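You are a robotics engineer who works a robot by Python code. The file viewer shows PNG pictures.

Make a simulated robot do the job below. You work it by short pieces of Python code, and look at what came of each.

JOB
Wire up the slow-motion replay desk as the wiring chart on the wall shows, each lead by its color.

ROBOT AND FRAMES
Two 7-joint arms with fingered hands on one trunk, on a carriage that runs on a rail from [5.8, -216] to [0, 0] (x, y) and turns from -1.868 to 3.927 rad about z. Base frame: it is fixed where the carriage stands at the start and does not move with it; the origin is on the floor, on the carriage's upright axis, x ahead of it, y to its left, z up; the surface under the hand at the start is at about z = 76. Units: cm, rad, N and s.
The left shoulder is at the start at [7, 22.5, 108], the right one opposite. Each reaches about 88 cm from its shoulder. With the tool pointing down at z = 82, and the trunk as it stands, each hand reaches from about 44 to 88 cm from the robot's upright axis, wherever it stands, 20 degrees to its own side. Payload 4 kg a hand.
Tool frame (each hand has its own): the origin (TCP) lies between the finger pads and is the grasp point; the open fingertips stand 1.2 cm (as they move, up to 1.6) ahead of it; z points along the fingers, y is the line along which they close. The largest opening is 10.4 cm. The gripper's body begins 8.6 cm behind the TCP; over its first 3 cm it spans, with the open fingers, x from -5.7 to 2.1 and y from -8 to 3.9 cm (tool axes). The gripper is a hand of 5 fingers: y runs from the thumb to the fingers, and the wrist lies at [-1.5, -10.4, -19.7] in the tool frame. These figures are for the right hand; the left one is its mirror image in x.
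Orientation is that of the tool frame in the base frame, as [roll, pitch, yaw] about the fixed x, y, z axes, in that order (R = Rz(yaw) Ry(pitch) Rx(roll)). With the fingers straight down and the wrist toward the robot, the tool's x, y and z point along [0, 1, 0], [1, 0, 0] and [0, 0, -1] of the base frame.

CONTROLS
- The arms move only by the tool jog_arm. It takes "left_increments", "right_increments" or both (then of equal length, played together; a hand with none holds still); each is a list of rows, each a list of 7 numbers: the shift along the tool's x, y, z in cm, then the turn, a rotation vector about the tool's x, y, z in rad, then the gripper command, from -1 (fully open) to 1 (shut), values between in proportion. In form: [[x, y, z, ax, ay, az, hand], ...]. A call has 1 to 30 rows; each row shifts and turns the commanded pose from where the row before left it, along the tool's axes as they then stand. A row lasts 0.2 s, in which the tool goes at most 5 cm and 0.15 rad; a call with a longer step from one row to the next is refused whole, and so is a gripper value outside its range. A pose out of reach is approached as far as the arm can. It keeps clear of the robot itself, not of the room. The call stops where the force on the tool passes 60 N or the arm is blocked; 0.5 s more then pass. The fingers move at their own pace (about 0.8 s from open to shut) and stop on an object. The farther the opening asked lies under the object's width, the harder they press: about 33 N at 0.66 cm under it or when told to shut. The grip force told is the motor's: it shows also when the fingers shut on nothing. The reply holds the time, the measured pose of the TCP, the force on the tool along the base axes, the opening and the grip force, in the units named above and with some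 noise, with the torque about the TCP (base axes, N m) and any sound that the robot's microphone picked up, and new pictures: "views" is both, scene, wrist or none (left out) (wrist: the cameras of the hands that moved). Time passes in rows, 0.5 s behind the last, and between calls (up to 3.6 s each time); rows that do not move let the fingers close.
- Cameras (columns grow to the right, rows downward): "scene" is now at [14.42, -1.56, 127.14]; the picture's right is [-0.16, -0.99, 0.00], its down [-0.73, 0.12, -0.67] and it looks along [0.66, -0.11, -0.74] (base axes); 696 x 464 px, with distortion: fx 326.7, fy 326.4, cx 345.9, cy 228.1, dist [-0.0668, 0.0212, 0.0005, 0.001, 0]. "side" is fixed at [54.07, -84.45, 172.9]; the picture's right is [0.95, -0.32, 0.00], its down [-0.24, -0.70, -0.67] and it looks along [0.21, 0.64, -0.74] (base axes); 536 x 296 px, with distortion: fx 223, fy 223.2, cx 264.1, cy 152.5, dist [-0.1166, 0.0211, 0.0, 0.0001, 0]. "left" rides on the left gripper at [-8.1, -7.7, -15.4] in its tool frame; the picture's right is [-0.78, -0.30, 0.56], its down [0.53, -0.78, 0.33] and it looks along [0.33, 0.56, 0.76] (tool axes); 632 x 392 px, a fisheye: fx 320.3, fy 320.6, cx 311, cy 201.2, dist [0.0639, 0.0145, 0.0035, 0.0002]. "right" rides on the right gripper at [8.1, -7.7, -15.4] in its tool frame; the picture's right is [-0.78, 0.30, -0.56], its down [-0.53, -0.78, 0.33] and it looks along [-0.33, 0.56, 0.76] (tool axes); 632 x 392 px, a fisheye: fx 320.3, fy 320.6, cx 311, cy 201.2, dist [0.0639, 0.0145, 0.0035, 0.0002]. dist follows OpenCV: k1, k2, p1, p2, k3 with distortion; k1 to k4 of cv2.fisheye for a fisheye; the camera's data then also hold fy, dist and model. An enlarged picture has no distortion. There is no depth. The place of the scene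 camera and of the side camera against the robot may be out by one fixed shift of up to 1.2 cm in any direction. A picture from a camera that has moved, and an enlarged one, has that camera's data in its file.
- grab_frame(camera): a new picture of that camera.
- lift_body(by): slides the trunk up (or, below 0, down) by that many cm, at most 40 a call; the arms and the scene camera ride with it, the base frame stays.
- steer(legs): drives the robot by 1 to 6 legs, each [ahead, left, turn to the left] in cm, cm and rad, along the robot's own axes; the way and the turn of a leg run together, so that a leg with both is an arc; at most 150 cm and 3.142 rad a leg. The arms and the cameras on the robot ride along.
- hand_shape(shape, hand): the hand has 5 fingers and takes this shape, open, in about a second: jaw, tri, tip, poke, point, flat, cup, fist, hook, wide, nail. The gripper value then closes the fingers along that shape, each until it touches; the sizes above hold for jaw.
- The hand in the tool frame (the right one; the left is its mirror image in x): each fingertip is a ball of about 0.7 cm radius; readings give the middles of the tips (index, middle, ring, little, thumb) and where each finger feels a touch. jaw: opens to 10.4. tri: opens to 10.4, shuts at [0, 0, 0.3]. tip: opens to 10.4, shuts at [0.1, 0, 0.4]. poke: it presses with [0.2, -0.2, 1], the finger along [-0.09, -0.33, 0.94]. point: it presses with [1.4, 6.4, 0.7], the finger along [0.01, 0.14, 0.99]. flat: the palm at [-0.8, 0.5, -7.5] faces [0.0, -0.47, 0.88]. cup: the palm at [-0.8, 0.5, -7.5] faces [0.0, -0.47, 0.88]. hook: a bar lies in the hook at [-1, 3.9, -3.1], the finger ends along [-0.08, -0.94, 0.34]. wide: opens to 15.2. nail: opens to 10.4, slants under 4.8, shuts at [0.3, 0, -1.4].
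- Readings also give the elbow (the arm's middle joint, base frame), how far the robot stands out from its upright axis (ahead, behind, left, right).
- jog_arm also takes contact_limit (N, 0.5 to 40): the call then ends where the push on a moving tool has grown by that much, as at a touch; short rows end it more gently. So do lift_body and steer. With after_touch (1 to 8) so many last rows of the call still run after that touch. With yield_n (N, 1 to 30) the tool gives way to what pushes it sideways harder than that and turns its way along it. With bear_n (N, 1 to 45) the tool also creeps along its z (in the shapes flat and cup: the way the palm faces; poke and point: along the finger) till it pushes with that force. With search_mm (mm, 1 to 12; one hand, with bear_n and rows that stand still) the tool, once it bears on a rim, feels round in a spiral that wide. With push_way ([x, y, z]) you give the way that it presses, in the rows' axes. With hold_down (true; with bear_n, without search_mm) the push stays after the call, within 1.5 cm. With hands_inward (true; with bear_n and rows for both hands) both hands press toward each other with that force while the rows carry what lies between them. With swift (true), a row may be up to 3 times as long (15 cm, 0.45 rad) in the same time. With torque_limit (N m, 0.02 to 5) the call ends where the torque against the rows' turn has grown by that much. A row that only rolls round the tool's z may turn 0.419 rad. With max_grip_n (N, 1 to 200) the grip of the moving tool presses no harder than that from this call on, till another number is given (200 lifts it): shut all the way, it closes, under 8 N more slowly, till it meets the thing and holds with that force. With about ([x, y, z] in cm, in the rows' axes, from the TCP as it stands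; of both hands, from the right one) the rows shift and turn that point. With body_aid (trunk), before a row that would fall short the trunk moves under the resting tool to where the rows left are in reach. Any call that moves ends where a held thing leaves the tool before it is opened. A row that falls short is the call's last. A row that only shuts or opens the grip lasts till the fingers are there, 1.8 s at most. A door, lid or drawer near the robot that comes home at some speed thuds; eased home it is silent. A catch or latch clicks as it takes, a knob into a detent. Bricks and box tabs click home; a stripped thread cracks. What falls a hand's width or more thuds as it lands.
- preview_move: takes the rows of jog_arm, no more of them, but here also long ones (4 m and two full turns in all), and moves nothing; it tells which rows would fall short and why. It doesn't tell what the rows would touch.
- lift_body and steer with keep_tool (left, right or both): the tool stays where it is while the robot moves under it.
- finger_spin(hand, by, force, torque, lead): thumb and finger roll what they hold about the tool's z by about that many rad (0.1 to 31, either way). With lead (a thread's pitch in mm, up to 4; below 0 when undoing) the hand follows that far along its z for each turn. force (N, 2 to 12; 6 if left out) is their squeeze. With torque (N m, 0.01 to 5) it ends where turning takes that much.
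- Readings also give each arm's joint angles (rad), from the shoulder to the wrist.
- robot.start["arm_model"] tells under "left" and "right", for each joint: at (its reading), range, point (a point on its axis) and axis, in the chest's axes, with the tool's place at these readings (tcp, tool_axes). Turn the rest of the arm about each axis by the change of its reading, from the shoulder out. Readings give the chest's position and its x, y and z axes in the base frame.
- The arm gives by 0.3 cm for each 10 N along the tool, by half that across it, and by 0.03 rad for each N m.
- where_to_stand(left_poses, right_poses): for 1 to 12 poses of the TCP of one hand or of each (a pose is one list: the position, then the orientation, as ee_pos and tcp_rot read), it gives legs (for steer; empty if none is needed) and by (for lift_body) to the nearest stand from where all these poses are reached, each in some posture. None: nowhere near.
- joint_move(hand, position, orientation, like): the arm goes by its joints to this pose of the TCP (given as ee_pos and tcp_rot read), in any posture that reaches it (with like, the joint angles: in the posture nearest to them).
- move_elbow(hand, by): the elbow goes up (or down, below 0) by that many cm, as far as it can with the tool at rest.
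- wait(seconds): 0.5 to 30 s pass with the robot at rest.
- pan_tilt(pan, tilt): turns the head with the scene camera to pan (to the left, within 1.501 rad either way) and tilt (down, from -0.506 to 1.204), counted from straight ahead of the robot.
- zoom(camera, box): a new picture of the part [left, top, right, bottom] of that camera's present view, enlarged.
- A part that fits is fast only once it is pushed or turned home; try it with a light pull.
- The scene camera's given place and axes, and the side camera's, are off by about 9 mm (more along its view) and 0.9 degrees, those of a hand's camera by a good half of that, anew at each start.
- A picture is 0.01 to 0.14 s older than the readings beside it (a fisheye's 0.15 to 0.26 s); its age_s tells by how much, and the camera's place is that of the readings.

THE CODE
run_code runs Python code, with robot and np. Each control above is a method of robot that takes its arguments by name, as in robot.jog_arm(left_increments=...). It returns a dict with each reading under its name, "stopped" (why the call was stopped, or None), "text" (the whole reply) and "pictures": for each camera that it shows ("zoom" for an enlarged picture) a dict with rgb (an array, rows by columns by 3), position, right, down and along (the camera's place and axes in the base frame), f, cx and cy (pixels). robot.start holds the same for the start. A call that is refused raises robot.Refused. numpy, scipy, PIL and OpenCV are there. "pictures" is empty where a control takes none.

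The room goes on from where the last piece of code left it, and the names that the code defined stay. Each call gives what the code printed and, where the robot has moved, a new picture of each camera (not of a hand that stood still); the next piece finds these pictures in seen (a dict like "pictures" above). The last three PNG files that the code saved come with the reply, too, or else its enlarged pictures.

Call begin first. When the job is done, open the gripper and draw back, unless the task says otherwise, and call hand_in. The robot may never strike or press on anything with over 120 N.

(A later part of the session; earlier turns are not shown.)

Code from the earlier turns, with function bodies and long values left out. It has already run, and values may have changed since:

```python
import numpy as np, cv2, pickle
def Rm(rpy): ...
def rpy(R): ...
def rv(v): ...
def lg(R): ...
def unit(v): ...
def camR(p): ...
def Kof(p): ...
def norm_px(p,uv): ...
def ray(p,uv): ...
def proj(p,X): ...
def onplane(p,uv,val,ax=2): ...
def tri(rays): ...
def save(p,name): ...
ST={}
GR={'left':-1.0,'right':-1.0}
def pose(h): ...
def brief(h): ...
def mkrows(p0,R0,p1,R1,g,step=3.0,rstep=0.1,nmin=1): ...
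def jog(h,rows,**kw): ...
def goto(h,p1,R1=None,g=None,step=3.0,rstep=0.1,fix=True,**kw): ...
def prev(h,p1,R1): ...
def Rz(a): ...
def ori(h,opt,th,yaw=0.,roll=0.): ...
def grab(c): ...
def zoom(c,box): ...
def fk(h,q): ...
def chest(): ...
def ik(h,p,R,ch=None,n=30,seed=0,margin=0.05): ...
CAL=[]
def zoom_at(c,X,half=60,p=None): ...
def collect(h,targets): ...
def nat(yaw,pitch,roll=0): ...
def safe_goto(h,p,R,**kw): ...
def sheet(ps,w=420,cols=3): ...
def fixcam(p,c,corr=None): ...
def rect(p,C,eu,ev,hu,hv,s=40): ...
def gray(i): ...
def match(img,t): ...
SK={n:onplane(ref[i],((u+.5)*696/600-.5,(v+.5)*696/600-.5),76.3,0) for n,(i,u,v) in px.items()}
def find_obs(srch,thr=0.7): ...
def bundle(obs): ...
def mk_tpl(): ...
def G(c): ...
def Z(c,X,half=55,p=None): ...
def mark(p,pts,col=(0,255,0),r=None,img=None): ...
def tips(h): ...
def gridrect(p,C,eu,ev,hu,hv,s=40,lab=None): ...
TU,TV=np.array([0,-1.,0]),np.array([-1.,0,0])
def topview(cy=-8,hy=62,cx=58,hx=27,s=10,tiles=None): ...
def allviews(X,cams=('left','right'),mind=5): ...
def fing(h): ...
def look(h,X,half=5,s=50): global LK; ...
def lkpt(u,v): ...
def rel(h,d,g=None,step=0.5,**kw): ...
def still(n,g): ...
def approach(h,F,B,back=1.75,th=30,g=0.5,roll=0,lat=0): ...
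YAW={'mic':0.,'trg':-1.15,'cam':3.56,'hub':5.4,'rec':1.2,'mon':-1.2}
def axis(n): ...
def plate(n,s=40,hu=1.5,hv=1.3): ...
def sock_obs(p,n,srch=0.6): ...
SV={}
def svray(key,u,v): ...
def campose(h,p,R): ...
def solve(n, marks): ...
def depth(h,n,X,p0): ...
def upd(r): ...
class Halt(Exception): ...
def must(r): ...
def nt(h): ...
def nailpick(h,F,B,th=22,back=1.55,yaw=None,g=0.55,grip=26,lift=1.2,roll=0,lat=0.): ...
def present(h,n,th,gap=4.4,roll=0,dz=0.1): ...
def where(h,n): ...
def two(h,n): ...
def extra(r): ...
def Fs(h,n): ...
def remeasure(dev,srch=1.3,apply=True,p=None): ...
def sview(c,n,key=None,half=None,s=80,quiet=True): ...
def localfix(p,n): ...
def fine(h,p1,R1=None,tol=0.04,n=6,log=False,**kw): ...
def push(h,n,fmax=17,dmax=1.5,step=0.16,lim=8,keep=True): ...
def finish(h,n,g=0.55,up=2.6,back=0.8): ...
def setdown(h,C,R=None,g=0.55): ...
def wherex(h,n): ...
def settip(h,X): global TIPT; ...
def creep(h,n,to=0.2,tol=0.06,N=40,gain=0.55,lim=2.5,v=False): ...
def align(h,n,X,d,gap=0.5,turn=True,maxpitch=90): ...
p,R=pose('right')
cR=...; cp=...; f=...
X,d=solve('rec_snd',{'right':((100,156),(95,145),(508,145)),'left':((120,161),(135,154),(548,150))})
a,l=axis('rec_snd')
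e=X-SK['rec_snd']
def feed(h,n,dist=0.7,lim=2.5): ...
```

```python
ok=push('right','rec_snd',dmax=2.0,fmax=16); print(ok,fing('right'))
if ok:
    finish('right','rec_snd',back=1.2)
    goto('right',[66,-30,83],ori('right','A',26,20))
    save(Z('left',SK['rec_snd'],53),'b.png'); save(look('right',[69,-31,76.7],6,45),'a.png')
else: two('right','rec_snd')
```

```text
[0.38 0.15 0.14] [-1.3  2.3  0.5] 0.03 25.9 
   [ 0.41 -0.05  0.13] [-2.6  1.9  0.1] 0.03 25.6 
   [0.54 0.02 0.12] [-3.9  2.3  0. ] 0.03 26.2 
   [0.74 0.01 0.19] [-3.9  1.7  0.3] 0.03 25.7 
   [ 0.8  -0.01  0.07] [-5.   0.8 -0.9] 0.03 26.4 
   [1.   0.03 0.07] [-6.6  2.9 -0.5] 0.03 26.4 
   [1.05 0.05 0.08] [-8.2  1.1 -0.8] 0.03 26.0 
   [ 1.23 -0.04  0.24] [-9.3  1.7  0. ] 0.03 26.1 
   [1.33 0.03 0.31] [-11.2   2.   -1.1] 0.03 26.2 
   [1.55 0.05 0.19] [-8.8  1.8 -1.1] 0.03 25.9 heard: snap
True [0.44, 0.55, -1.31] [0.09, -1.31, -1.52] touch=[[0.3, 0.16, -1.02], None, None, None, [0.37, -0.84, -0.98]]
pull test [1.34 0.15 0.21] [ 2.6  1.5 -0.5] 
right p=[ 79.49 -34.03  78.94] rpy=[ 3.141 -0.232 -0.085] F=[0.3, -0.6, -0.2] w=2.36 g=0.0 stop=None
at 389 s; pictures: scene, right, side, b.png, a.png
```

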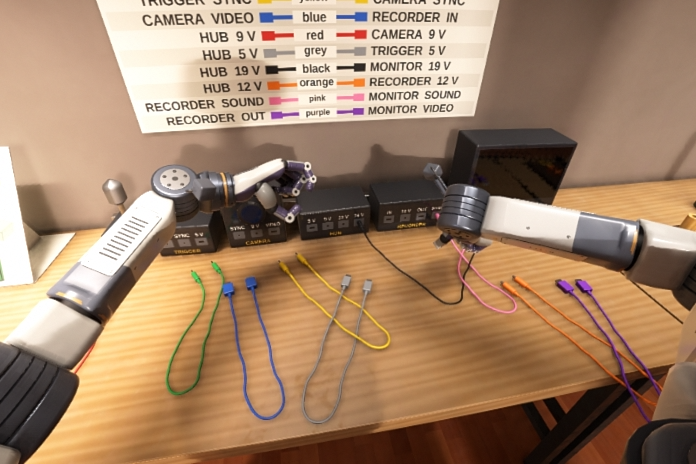

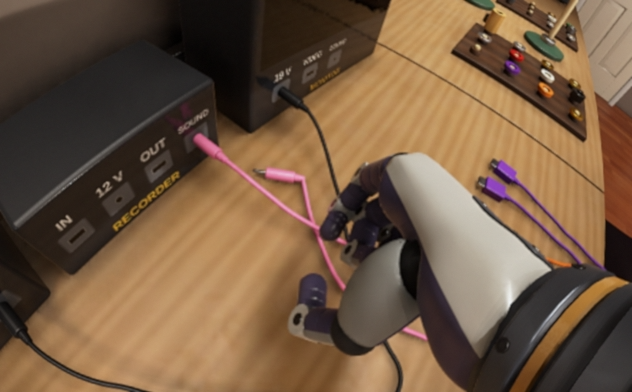

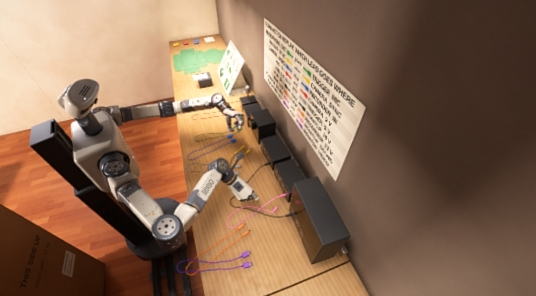

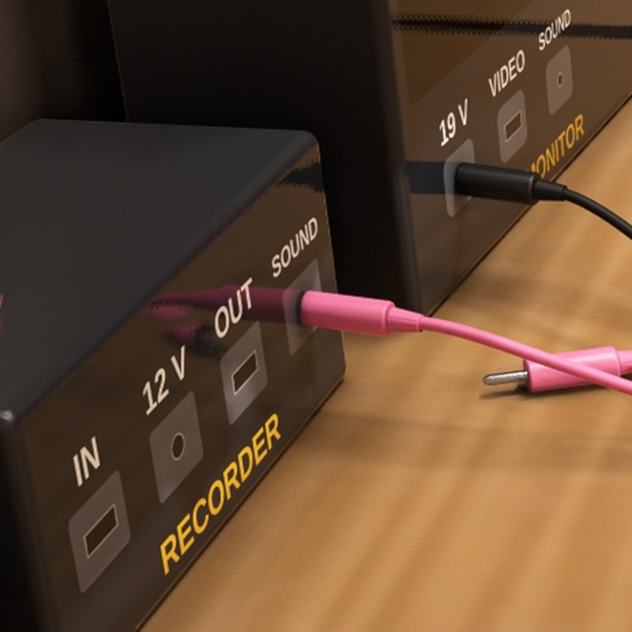

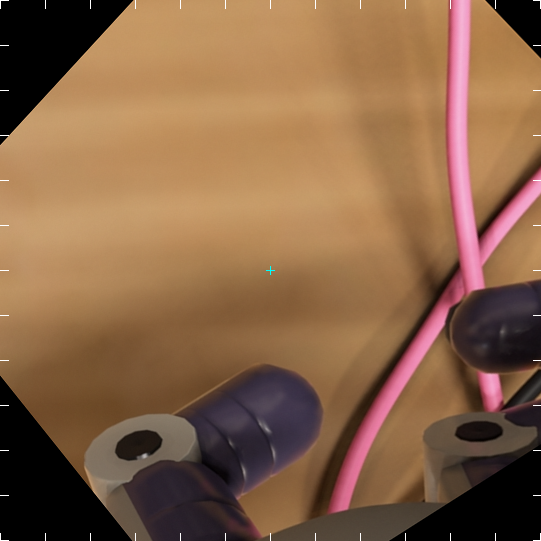

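```python
goto('right',[64,-40,90],ori('right','A',20,10))
p=Z('right',[71,-38,77],130)
im=gridrect(p,[70,-38,76.6],TU,TV,11,11,30)
save(im,'a.png'); save(Z('left',[68,-37,77],60),'b.png')
```

```text
at 391 s; pictures: scene, right, side, a.png, b.png
```

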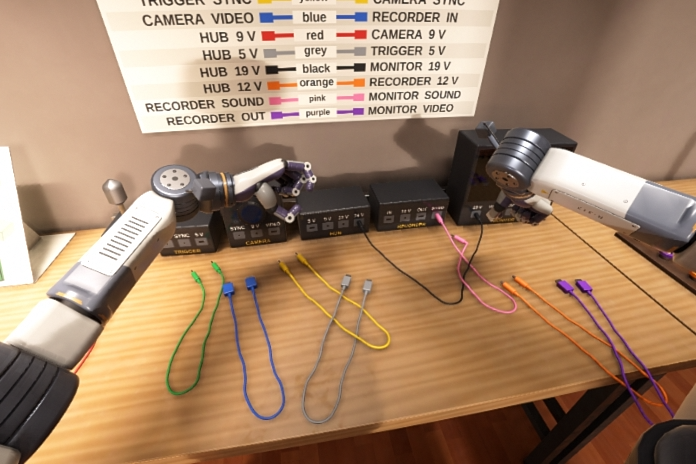

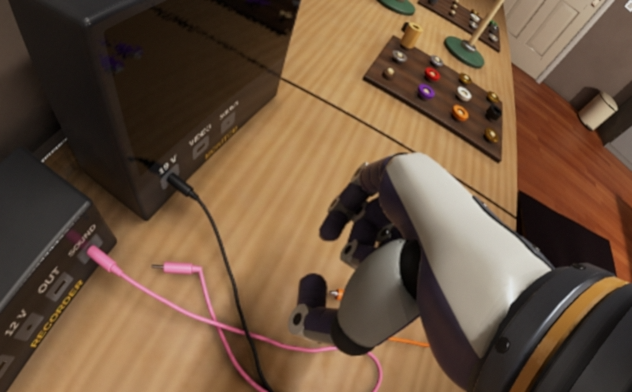

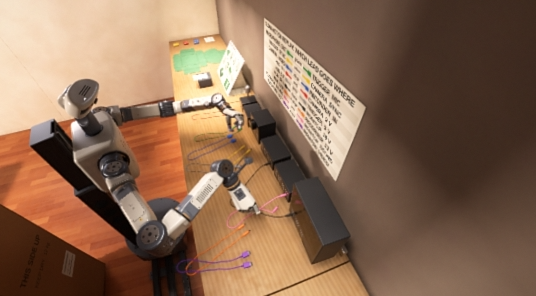

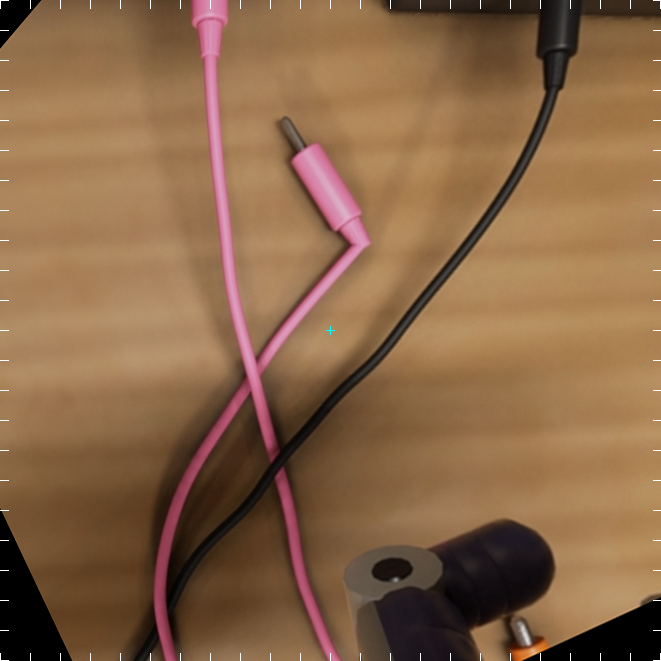

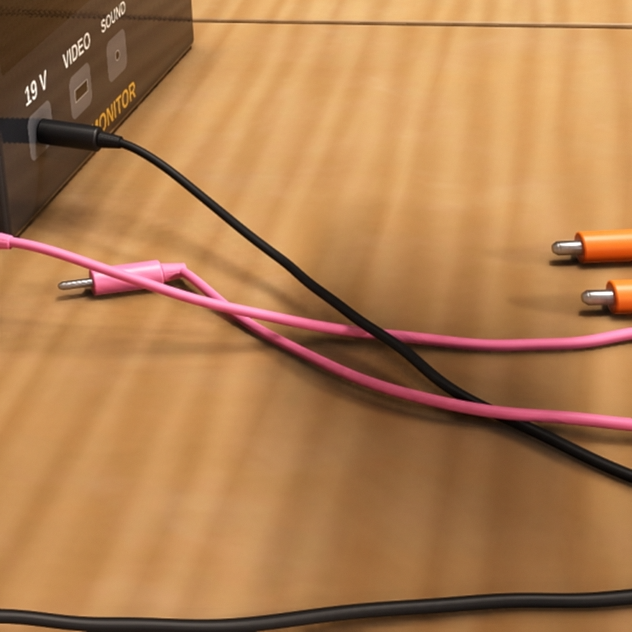

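```python
pR=p; pL=Z('left',[68,-37,77],60)
def gp(u,v): return np.array([70,-38,76.6])+TU*(u-330)/30+TV*(v-330)/30
trk=np.array([(365,245),(320,292),(275,345),(240,398),(205,447),(180,495),(164,550),(161,600),(170,655)],float)
tt=np.linspace(0,len(trk)-1,200); T2=np.c_[np.interp(tt,range(len(trk)),trk[:,0]),np.interp(tt,range(len(trk)),trk[:,1])]
for uv in [(200,288),(280,337),(330,365),(380,389),(430,403),(480,411),(540,417)]:
    rl=ray(pL,uv); best=min((tri([rl,(pR['position'],unit(gp(*t)-pR['position']))]) for t in T2),key=lambda x:x[1][0]); print(uv,best[0].round(2),round(best[1][0],2))
save(topview(cy=-35,hy=30,cx=58,hx=27,s=14,tiles=[(56,-35,76)]),'a.png')
```

```text
(200, 288) [ 71.66 -38.03  76.52] 0.01
(280, 337) [ 67.93 -35.12  76.59] 0.01
(330, 365) [ 65.94 -33.75  76.58] 0.0
(380, 389) [ 64.17 -32.9   76.48] 0.01
(430, 403) [ 62.6  -32.47  76.52] 0.01
(480, 411) [ 61.12 -32.38  76.58] 0.02
(540, 417) [ 59.45 -32.62  76.57] 0.0
at 391 s; pictures: a.png
```

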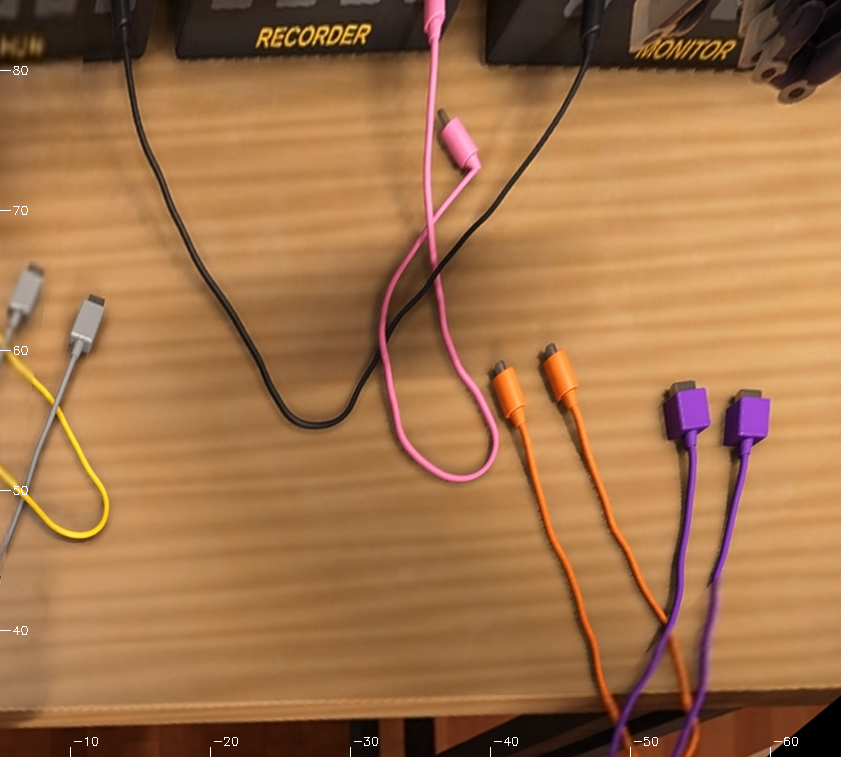

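```python
upd(robot.hand_shape(shape='poke',hand='right')); GR['right']=-1; print(ST['right_fingertips'])
Rp=ori('right','A',5,50); ft=np.array(ST['right_fingertips'][0])
C=np.array([57.3,-32.8,80.])
print(safe_goto('right',C-Rp@ft,Rp),brief('right'),ST['right_elbow'])
print(prev('right',np.array([44,-28,77.2])-Rp@ft,Rp)['text'].split('\n')[0])
a_=Z('right',[57.3,-32.8,76.5],75); im=mark(a_,[tips('right')[0]*[1,1,0]+[0,0,76.5]],r=0.3); save(im,'a.png')
save(mark(Z('scene',C,58),[tips('right')[0]*[1,1,0]+[0,0,76.5]],r=0.3),'b.png')
```

```text
[[0.24, 0.57, 0.53], [-0.94, -0.35, -4.47], [-2.47, -0.59, -5.21], [-3.92, -0.79, -5.54], [1.05, 0.15, -3.73]]
True right p=[ 56.58 -32.62  80.34] rpy=[ 3.14  -0.088  0.866] F=[0.0, 0.1, 0.1] w=0.01 g=0.1 stop=None [25.1, -51.51, 104.76]
right hand would fall short: row 4 (row 4: joint 4 at its end (1 is at the shoulder); short by 3.0 cm and 0.0 rad; the last pose is in reach with the trunk moved by 10.0 cm; with body_aid the robot looks for a place from which the rows are in reach)
at 395 s; pictures: scene, right, side, a.png, b.png
```

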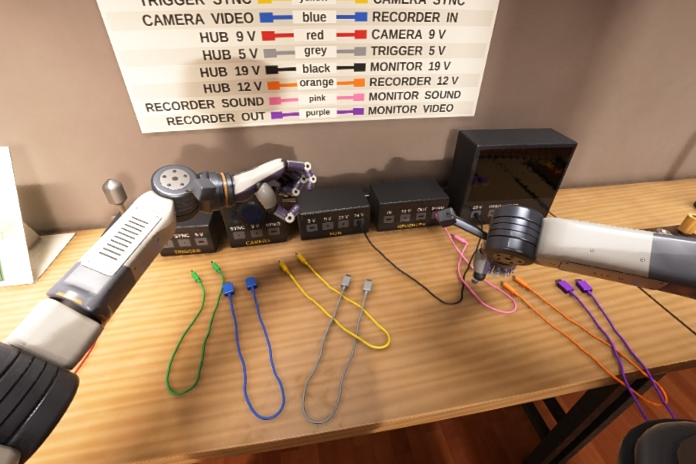

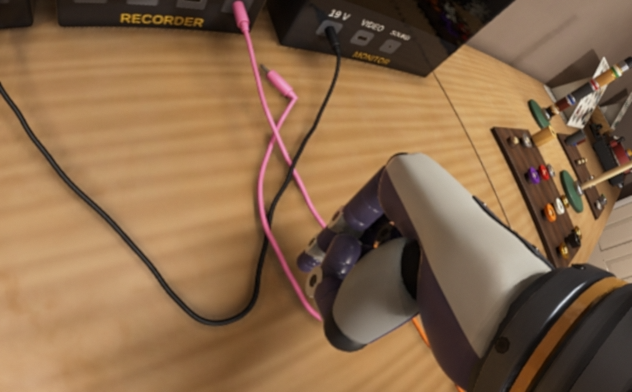

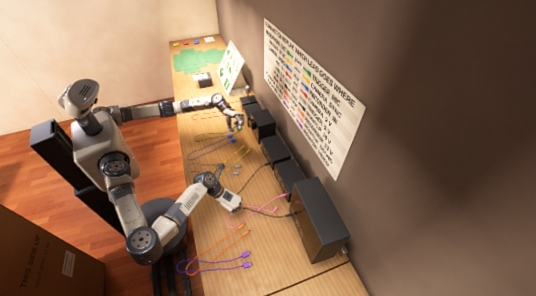

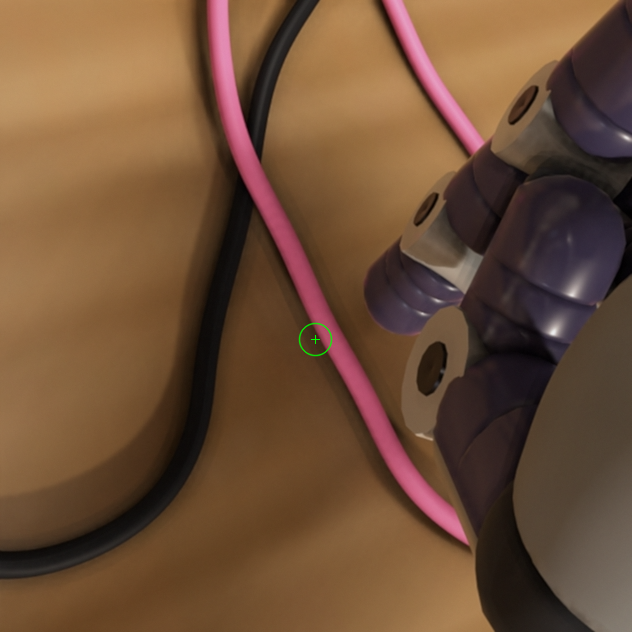

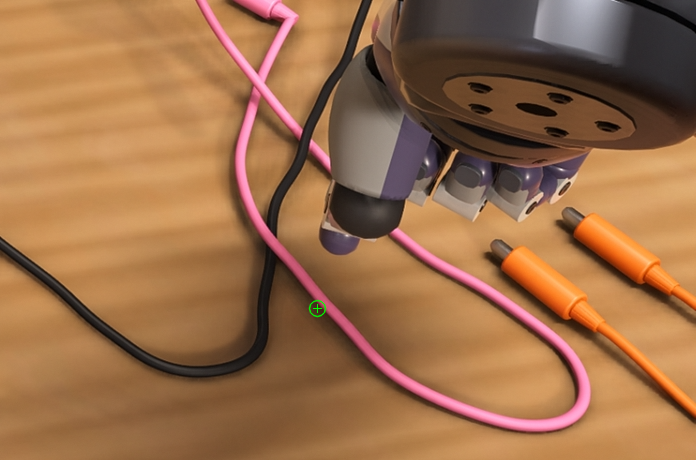

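```python
Rp=ori('right','A',3,15)
C=np.array([57.3,-33.02,78.])
goto('right',C+[0,0,1.5]-Rp@ft,Rp,fix=False)
t=prev('right',np.array([45,-29,77.2])-Rp@ft,Rp)['text'].split('\n')[0]; print(t)
goto('right',C-Rp@ft,Rp,step=0.8,fix=False)
rel('right',[0,0,-1.3],step=0.1,contact_limit=2.0); print(brief('right'),tips('right')[0],ST['right_touch'])
p,R=pose('right'); dn=list(R.T@[0,0,-1.])
r=jog('right',still(3,-1)+mkrows(p,R,p+[-6,1.0,0],R,-1,0.4),bear_n=2,push_way=dn); print(brief('right'),tips('right')[0],ST['right_touch'])
save(Z('left',[62,-34,77],70),'b.png')
```

```text
every row is in reach
right p=[ 56.67 -32.43  77.3 ] rpy=[-3.135 -0.054  0.259] F=[0.1, 0.0, 0.0] w=0.01 g=0.0 stop=None [ 56.898 -32.398  76.962] None
right p=[ 50.77 -31.45  77.02] rpy=[-3.135 -0.054  0.259] F=[0.7, 0.5, 0.8] w=0.01 g=0.0 stop=None [ 50.998 -31.418  76.682] [[0.5, 0.38, 1.14], None, None, None, None]
at 404 s; pictures: scene, right, side, b.png
```

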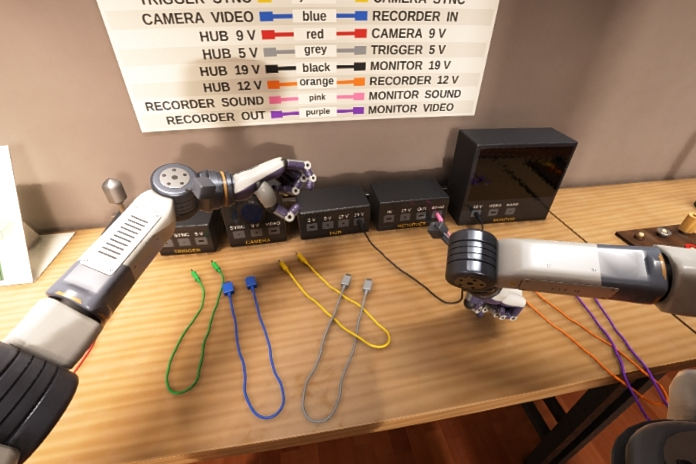

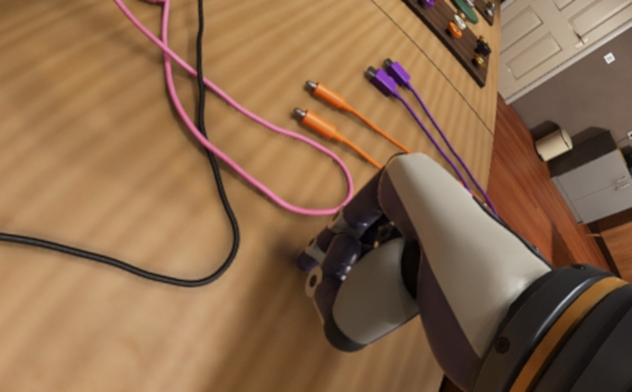

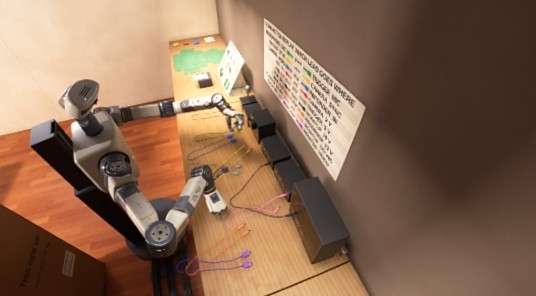

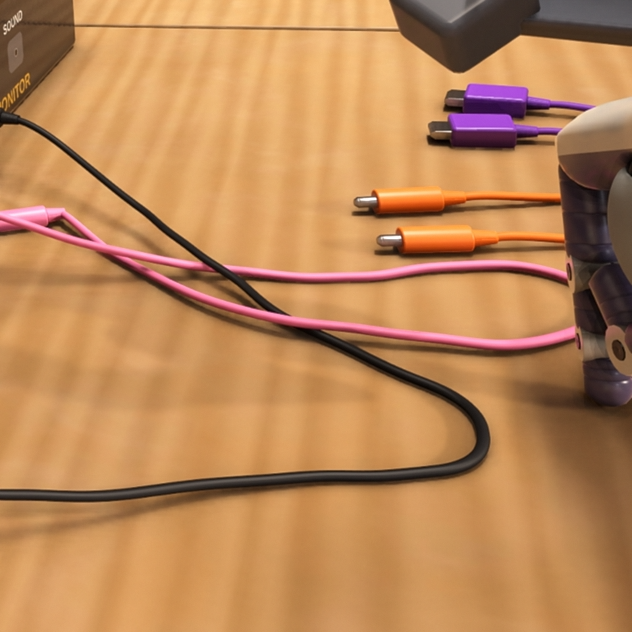

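```python
rel('right',[0,0,3],step=1); ft=np.array(ST['right_fingertips'][0]); print(ft)
goto('right',np.array([54,-33.5,80])-Rp@ft,Rp,fix=False)
save(look('right',[57.5,-33.5,76.4],4,50),'a.png')
```

```text
[0.29 0.01 0.28]
at 406 s; pictures: scene, right, side, a.png
```

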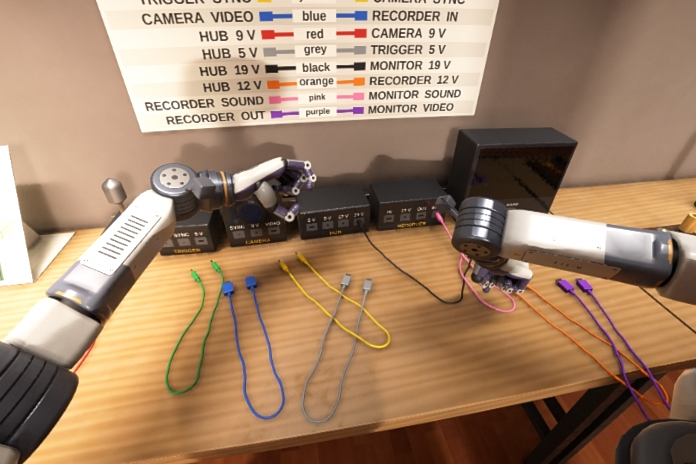

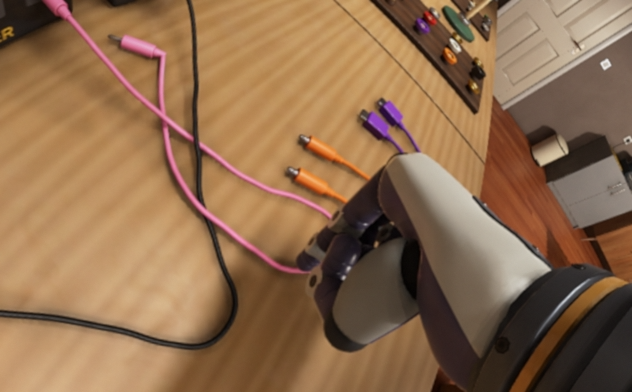

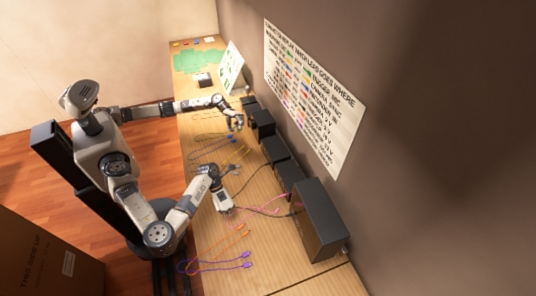

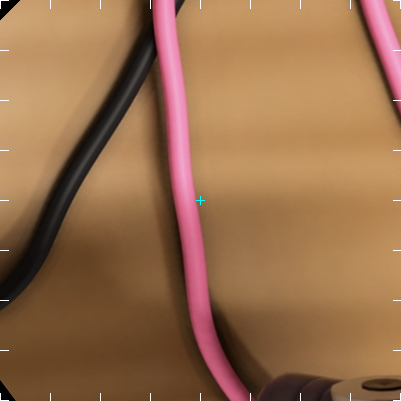

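```python
C=lkpt(185,200); C[2]=77.8
goto('right',C+[0,0,1.2]-Rp@ft,Rp,fix=False); goto('right',C-Rp@ft,Rp,step=0.6,fix=False)
rel('right',[0,0,-1.2],step=0.1,contact_limit=2.0); print(brief('right'),tips('right')[0],ST['right_touch'])
p,R=pose('right'); dn=list(R.T@[0,0,-1.])
a0=Z('right',C,60)
r=jog('right',still(3,-1)+mkrows(p,R,p+[-6,0,0],R,-1,0.4),bear_n=2,push_way=dn); print(brief('right'),tips('right')[0],ST['right_touch'])
save(sheet([a0,Z('left',[60,-34,77],80)],632,2),'b.png')
```

```text
right p=[ 57.2  -33.48  77.17] rpy=[ 3.135 -0.057  0.269] F=[0.4, 0.8, 0.4] w=0.01 g=0.0 stop=stopped in row 11 (right hand): the force on the tool changed by as much as was asked; the commanded pose now lies on the row's line, as far along as the tool got [ 57.366 -33.239  76.921] None
right p=[ 51.31 -33.47  77.21] rpy=[ 3.136 -0.062  0.27 ] F=[0.8, 0.2, 2.8] w=0.01 g=0.1 stop=None [ 51.61  -33.243  77.071] None
at 415 s; pictures: scene, right, side, b.png
```

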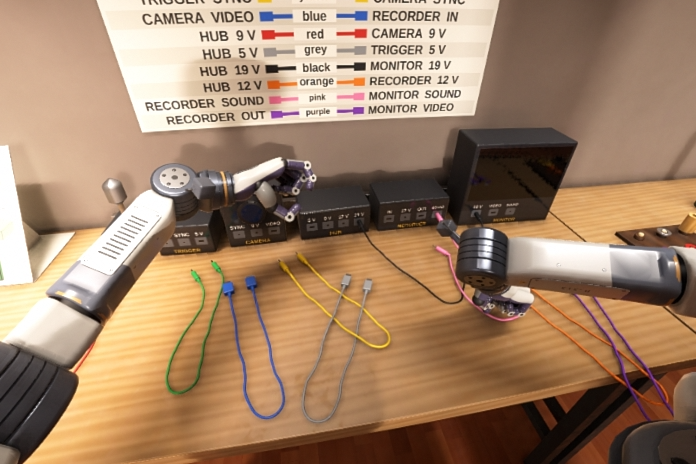

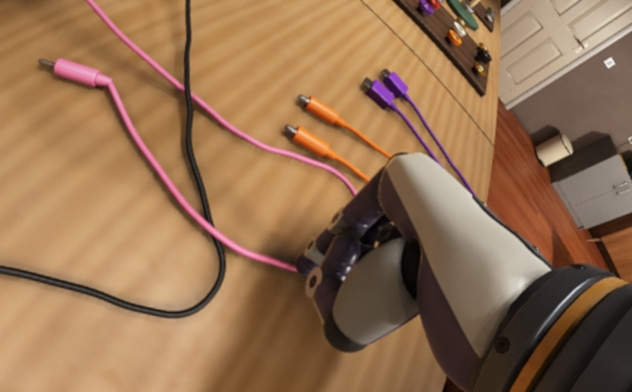

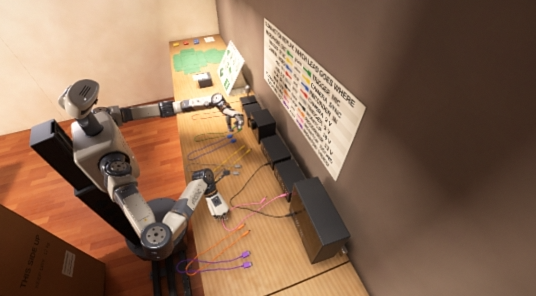

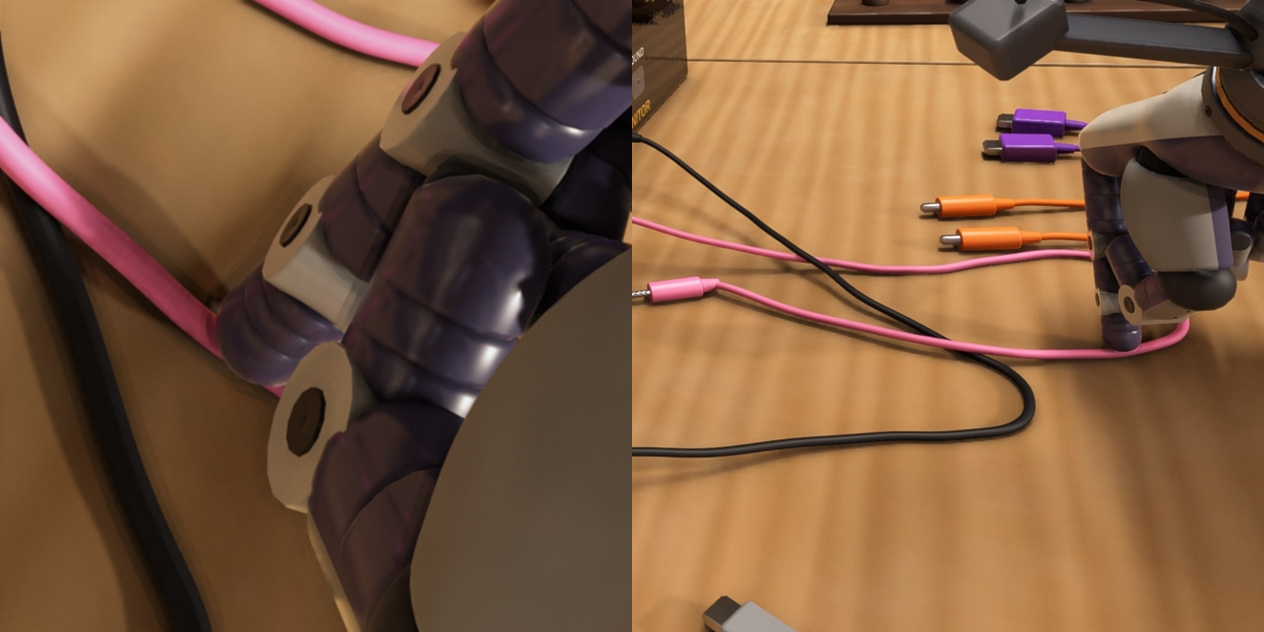

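```python
p,R=pose('right')
r=jog('right',mkrows(p,R,p+[-3.5,4.0,0],R,-1,0.4),bear_n=2,push_way=dn); print(brief('right'),tips('right')[0],r['stopped'])
rel('right',[0,0,6],step=1)
goto('right',[62,-30,85],ori('right','A',26,15),fix=False)
upd(robot.hand_shape(shape='nail',hand='right')); GR['right']=-1; jog('right',still(2,0.55))
save(look('right',[67,-29,76.7],7,40),'a.png')
```

```text
right p=[ 47.86 -29.31  77.28] rpy=[ 3.135 -0.06   0.269] F=[0.4, 0.4, 3.4] w=0.01 g=0.0 stop=None [ 47.978 -29.145  76.988] None
at 424 s; pictures: scene, right, side, a.png
```

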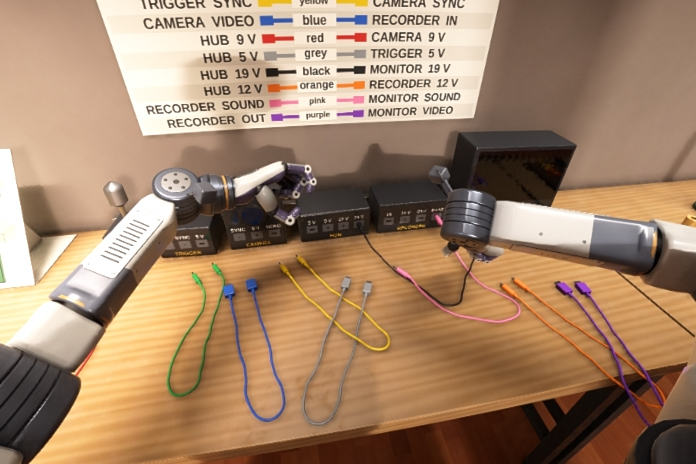

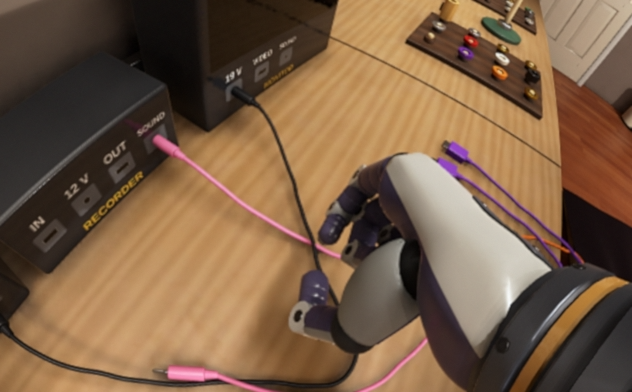

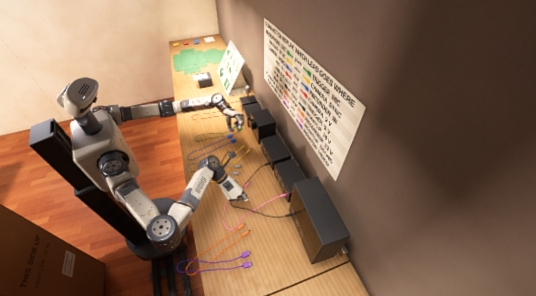

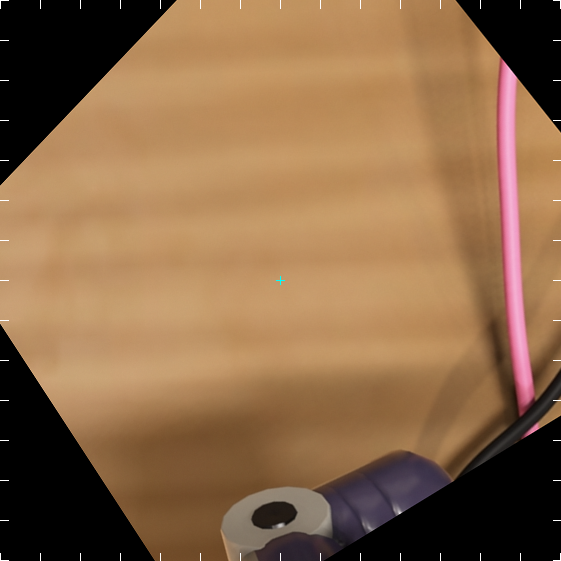

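```python
goto('right',[61.5,-22,83],ori('right','A',26,25),fix=False)
save(look('right',[65,-20.5,76.7],7,40),'a.png'); save(Z('left',[65,-20,77],60),'b.png')
```

```text
at 426 s; pictures: scene, right, side, a.png, b.png
```

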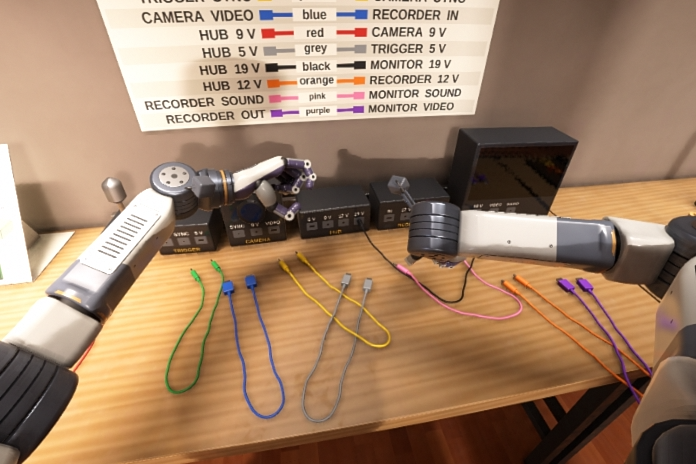

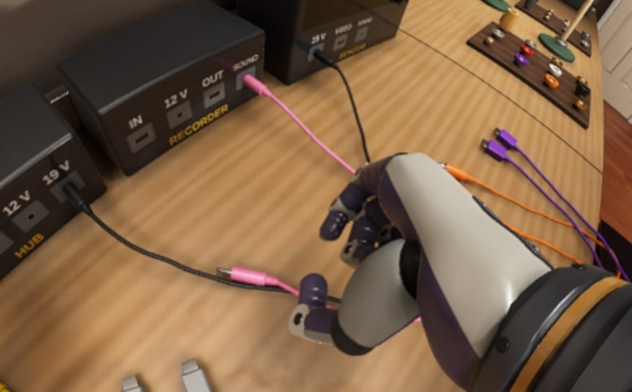

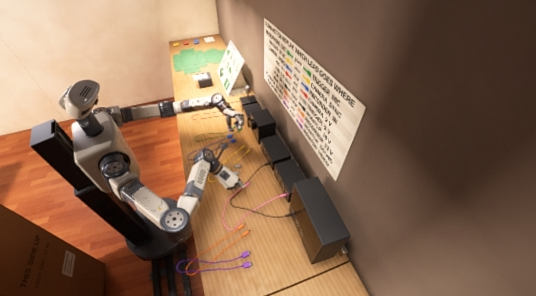

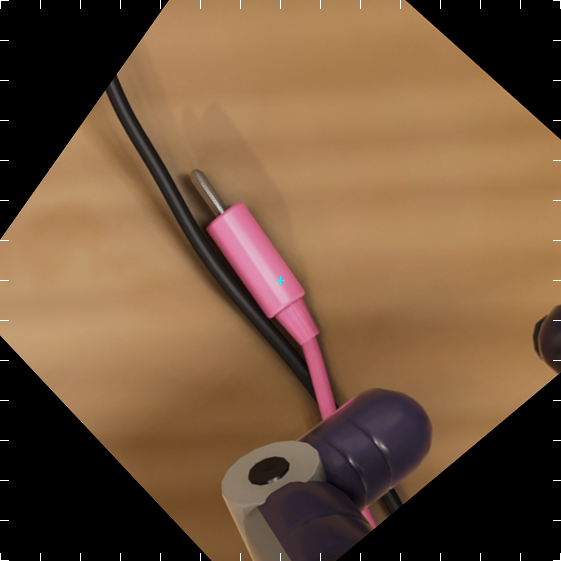

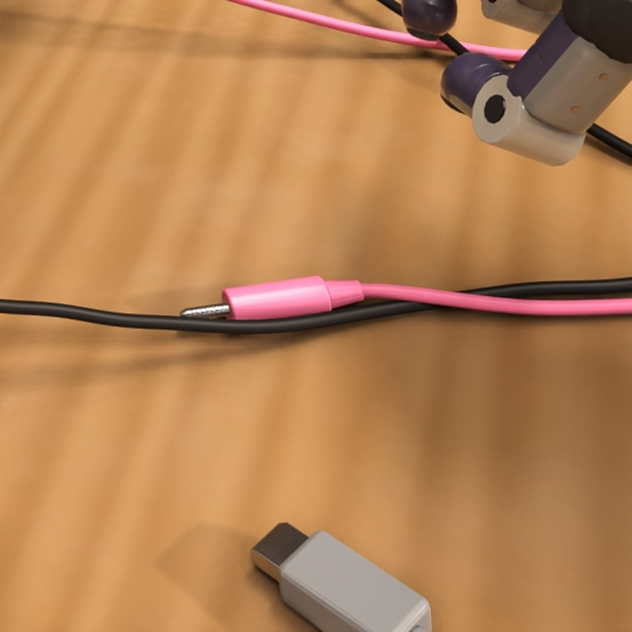

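```python
F,B=lkpt(227,215),lkpt(288,306); d=unit(F-B); rt=np.array([d[1],-d[0],0])
R=ori('right','A',24,32); C=F-d*1.9; C[2]=77.35; P=C-R@nt('right')
goto('right',P+[0,0,2],R,g=0.55,fix=False); goto('right',P,R,step=0.4,fix=False,contact_limit=3); print(brief('right'))
R2=ori('right','A',24,18); C2=C+np.array([1.6,-5.6,0])
goto('right',C2-R2@nt('right'),R2,step=0.35,fix=False,contact_limit=3); print(brief('right'))
save(look('right',C2*[1,1,0]+[0,0,76.7],6,45),'a.png'); save(Z('left',C2,60),'b.png')
```

```text
right p=[ 65.13 -20.13  75.93] rpy=[ 3.14  -0.423  0.559] F=[0.4, 0.2, -0.4] w=2.4 g=0.1 stop=None
right p=[ 67.09 -25.6   75.86] rpy=[ 3.141 -0.411  0.318] F=[0.2, 0.0, 0.2] w=2.4 g=0.1 stop=None
at 432 s; pictures: scene, right, side, a.png, b.png
```

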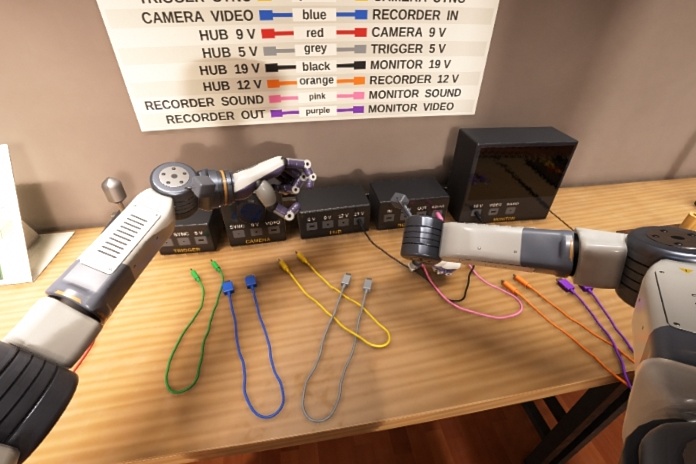

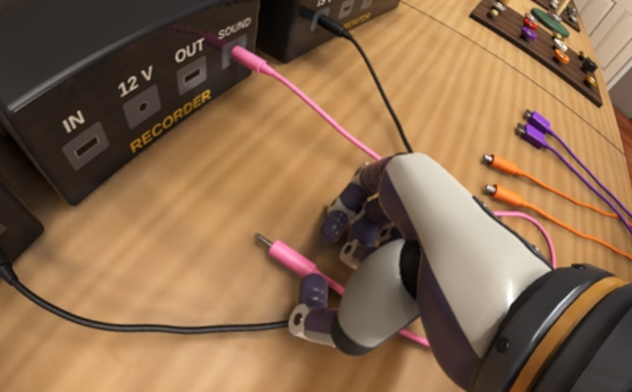

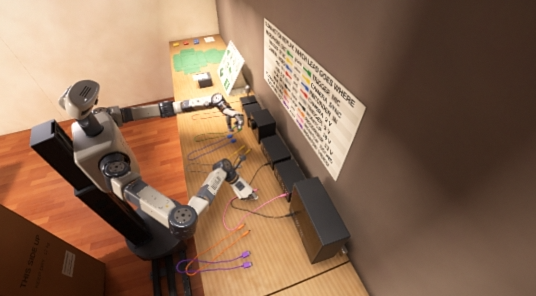

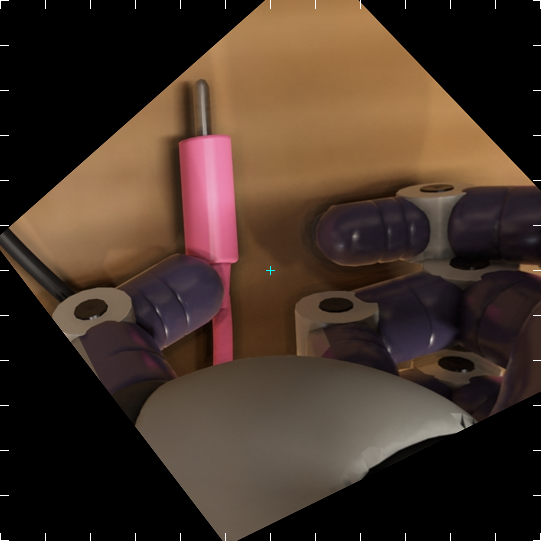

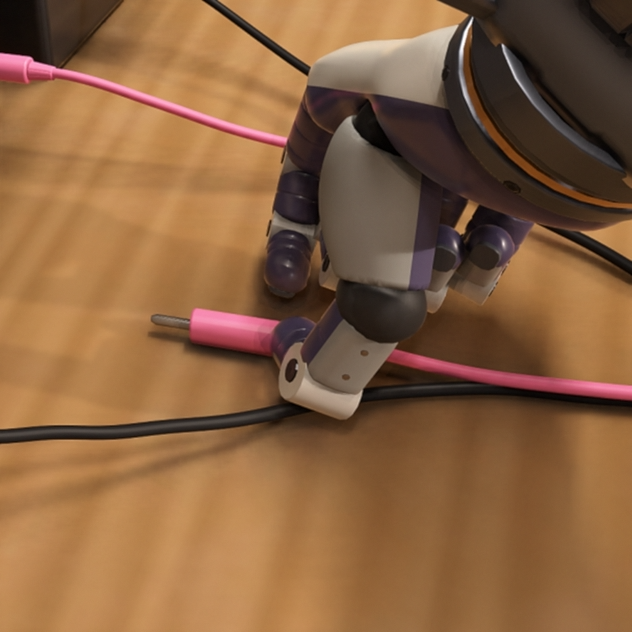

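```python
R2=ori('right','A',25,0); C2=np.array([68.3,-25.6,77.35])
goto('right',C2-R2@nt('right'),R2,step=0.3,rstep=0.04,fix=False,contact_limit=3)
rel('right',[0,0,-1.0],step=0.1,contact_limit=2.5); print(np.array(tips('right'))[[0,4]],ST['right_touch'])
save(look('right',C2*[1,1,0]+[0,0,76.7],6,45),'a.png'); save(Z('left',C2,60),'b.png')
```

```text
[[ 67.946 -27.422  76.686]
 [ 67.903 -23.592  76.722]] [None, None, None, None, [-0.23, -2.15, -0.78]]
at 436 s; pictures: scene, right, side, a.png, b.png
```

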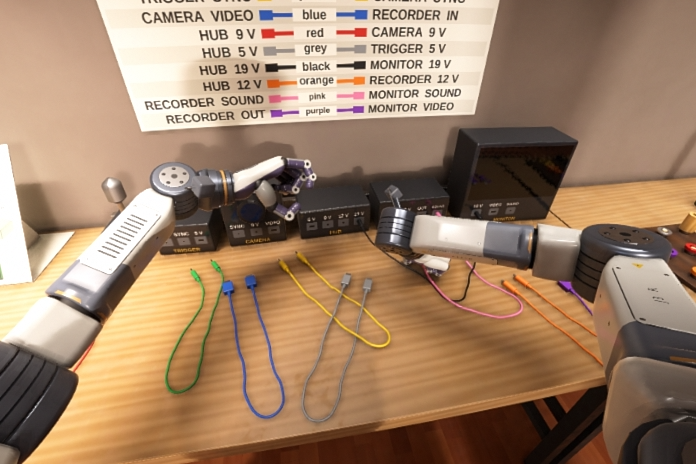

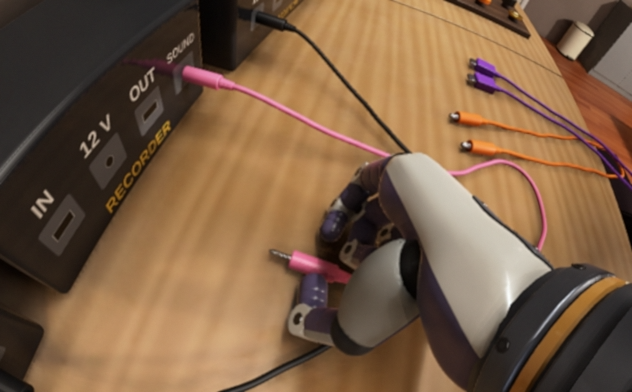

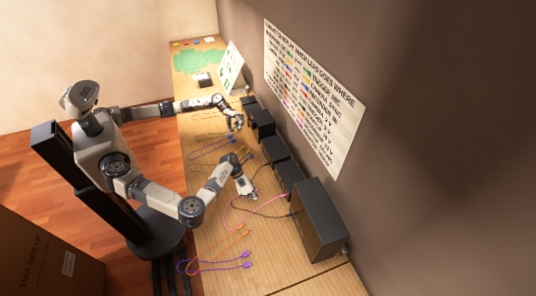

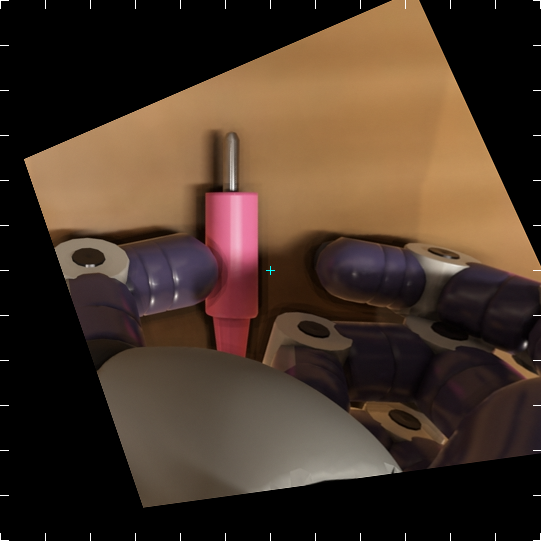

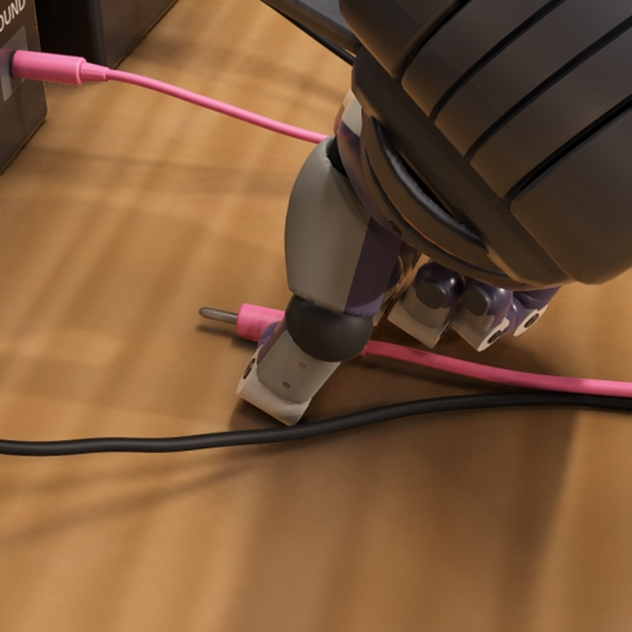

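```python
def nailclose(h,g=0.55,grip=26,lift=1.2):
    p,R=pose(h); dn=list(R.T@[0,0,-1.])
    jog(h,still(4,g),bear_n=3,push_way=dn)
    jog(h,still(8,1.0),bear_n=3,push_way=dn,max_grip_n=6); print(brief(h),fing(h))
    must(rel(h,[0,0,lift],step=0.4)); must(jog(h,still(4,1.0),max_grip_n=grip)); print(brief(h),fing(h))
def carry(h,C,R=None,**kw):
    R=pose(h)[1] if R is None else R
    return must(goto(h,np.array(C,float)-R@nt(h),R,step=1.2,rstep=0.05,fix=False,**kw))
nailclose('right')
carry('right',[66,-27,84]); carry('right',[66,-52,84],ori('right','A',26,-5,10)); print(brief('right'),ST['right_elbow'],ST['right_joint angles'])
remeasure('mon')
def present(h,n,th,gap=4.6,roll=0,dz=0.1,dyaw=0,dl=0):
    a,l=axis(n); R=ori(h,'A',th,YAW[n[:3]]+dyaw,roll); P=SK[n]-a*gap+[0,0,dz]+l*dl-R@nt(h)
    must(goto(h,P,R,step=1.0,rstep=0.05,fix=False)); print(brief(h),fing(h))
present('right','mon_snd',26,gap=5.2,roll=22)
print(safe_goto('left',[65,-10,96],nat(-65,42,-28)),brief('left'),ST['left_elbow'],ST['left_joint angles'])
two('right','mon_snd');
```

```text
right p=[ 68.48 -25.56  75.26] rpy=[ 3.137 -0.44  -0.001] F=[-0.3, 0.2, 1.6] w=0.54 g=6.4 stop=None [0.4, 0.83, -1.43] [0.36, -1.31, -1.6] touch=[[0.25, 0.39, -1.17], None, None, None, [0.19, -0.66, -1.47]]
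right p=[ 68.53 -25.61  76.41] rpy=[ 3.138 -0.44   0.   ] F=[-1.1, 0.1, -0.1] w=0.41 g=11.1 stop=None [0.64, 0.77, -1.3] [0.28, -1.34, -1.51] touch=[[0.59, 0.31, -0.98], None, None, None, [0.64, -0.82, -1.12]]
right p=[ 66.51 -51.63  82.32] rpy=[-2.943 -0.441 -0.17 ] F=[-0.3, 0.2, 0.0] w=0.34 g=11.7 stop=None [26.15, -51.0, 103.97] [1.248, 1.55, -1.344, 1.539, -2.185, 1.34, -0.901]
mon 2 shift [-0.1   0.09] turn -0.73
right p=[ 74.98 -53.23  78.98] rpy=[-2.717 -0.418 -0.222] F=[-0.8, 0.0, -0.1] w=0.34 g=11.5 stop=None [0.64, 0.79, -1.28] [0.56, -1.19, -1.52] touch=[[0.71, 0.3, -1.05], None, None, None, [0.63, -0.61, -1.12]]
True left p=[64.97 -9.98 95.89] rpy=[2.415 0.487 0.438] F=[-0.2, -0.3, 0.0] w=3.12 g=0.0 stop=None [33.37, 27.72, 99.88] [1.414, -0.119, -1.33, 0.833, 2.454, -0.661, -0.709]
at 452 s; pictures: scene, right, left, side, a.png
```

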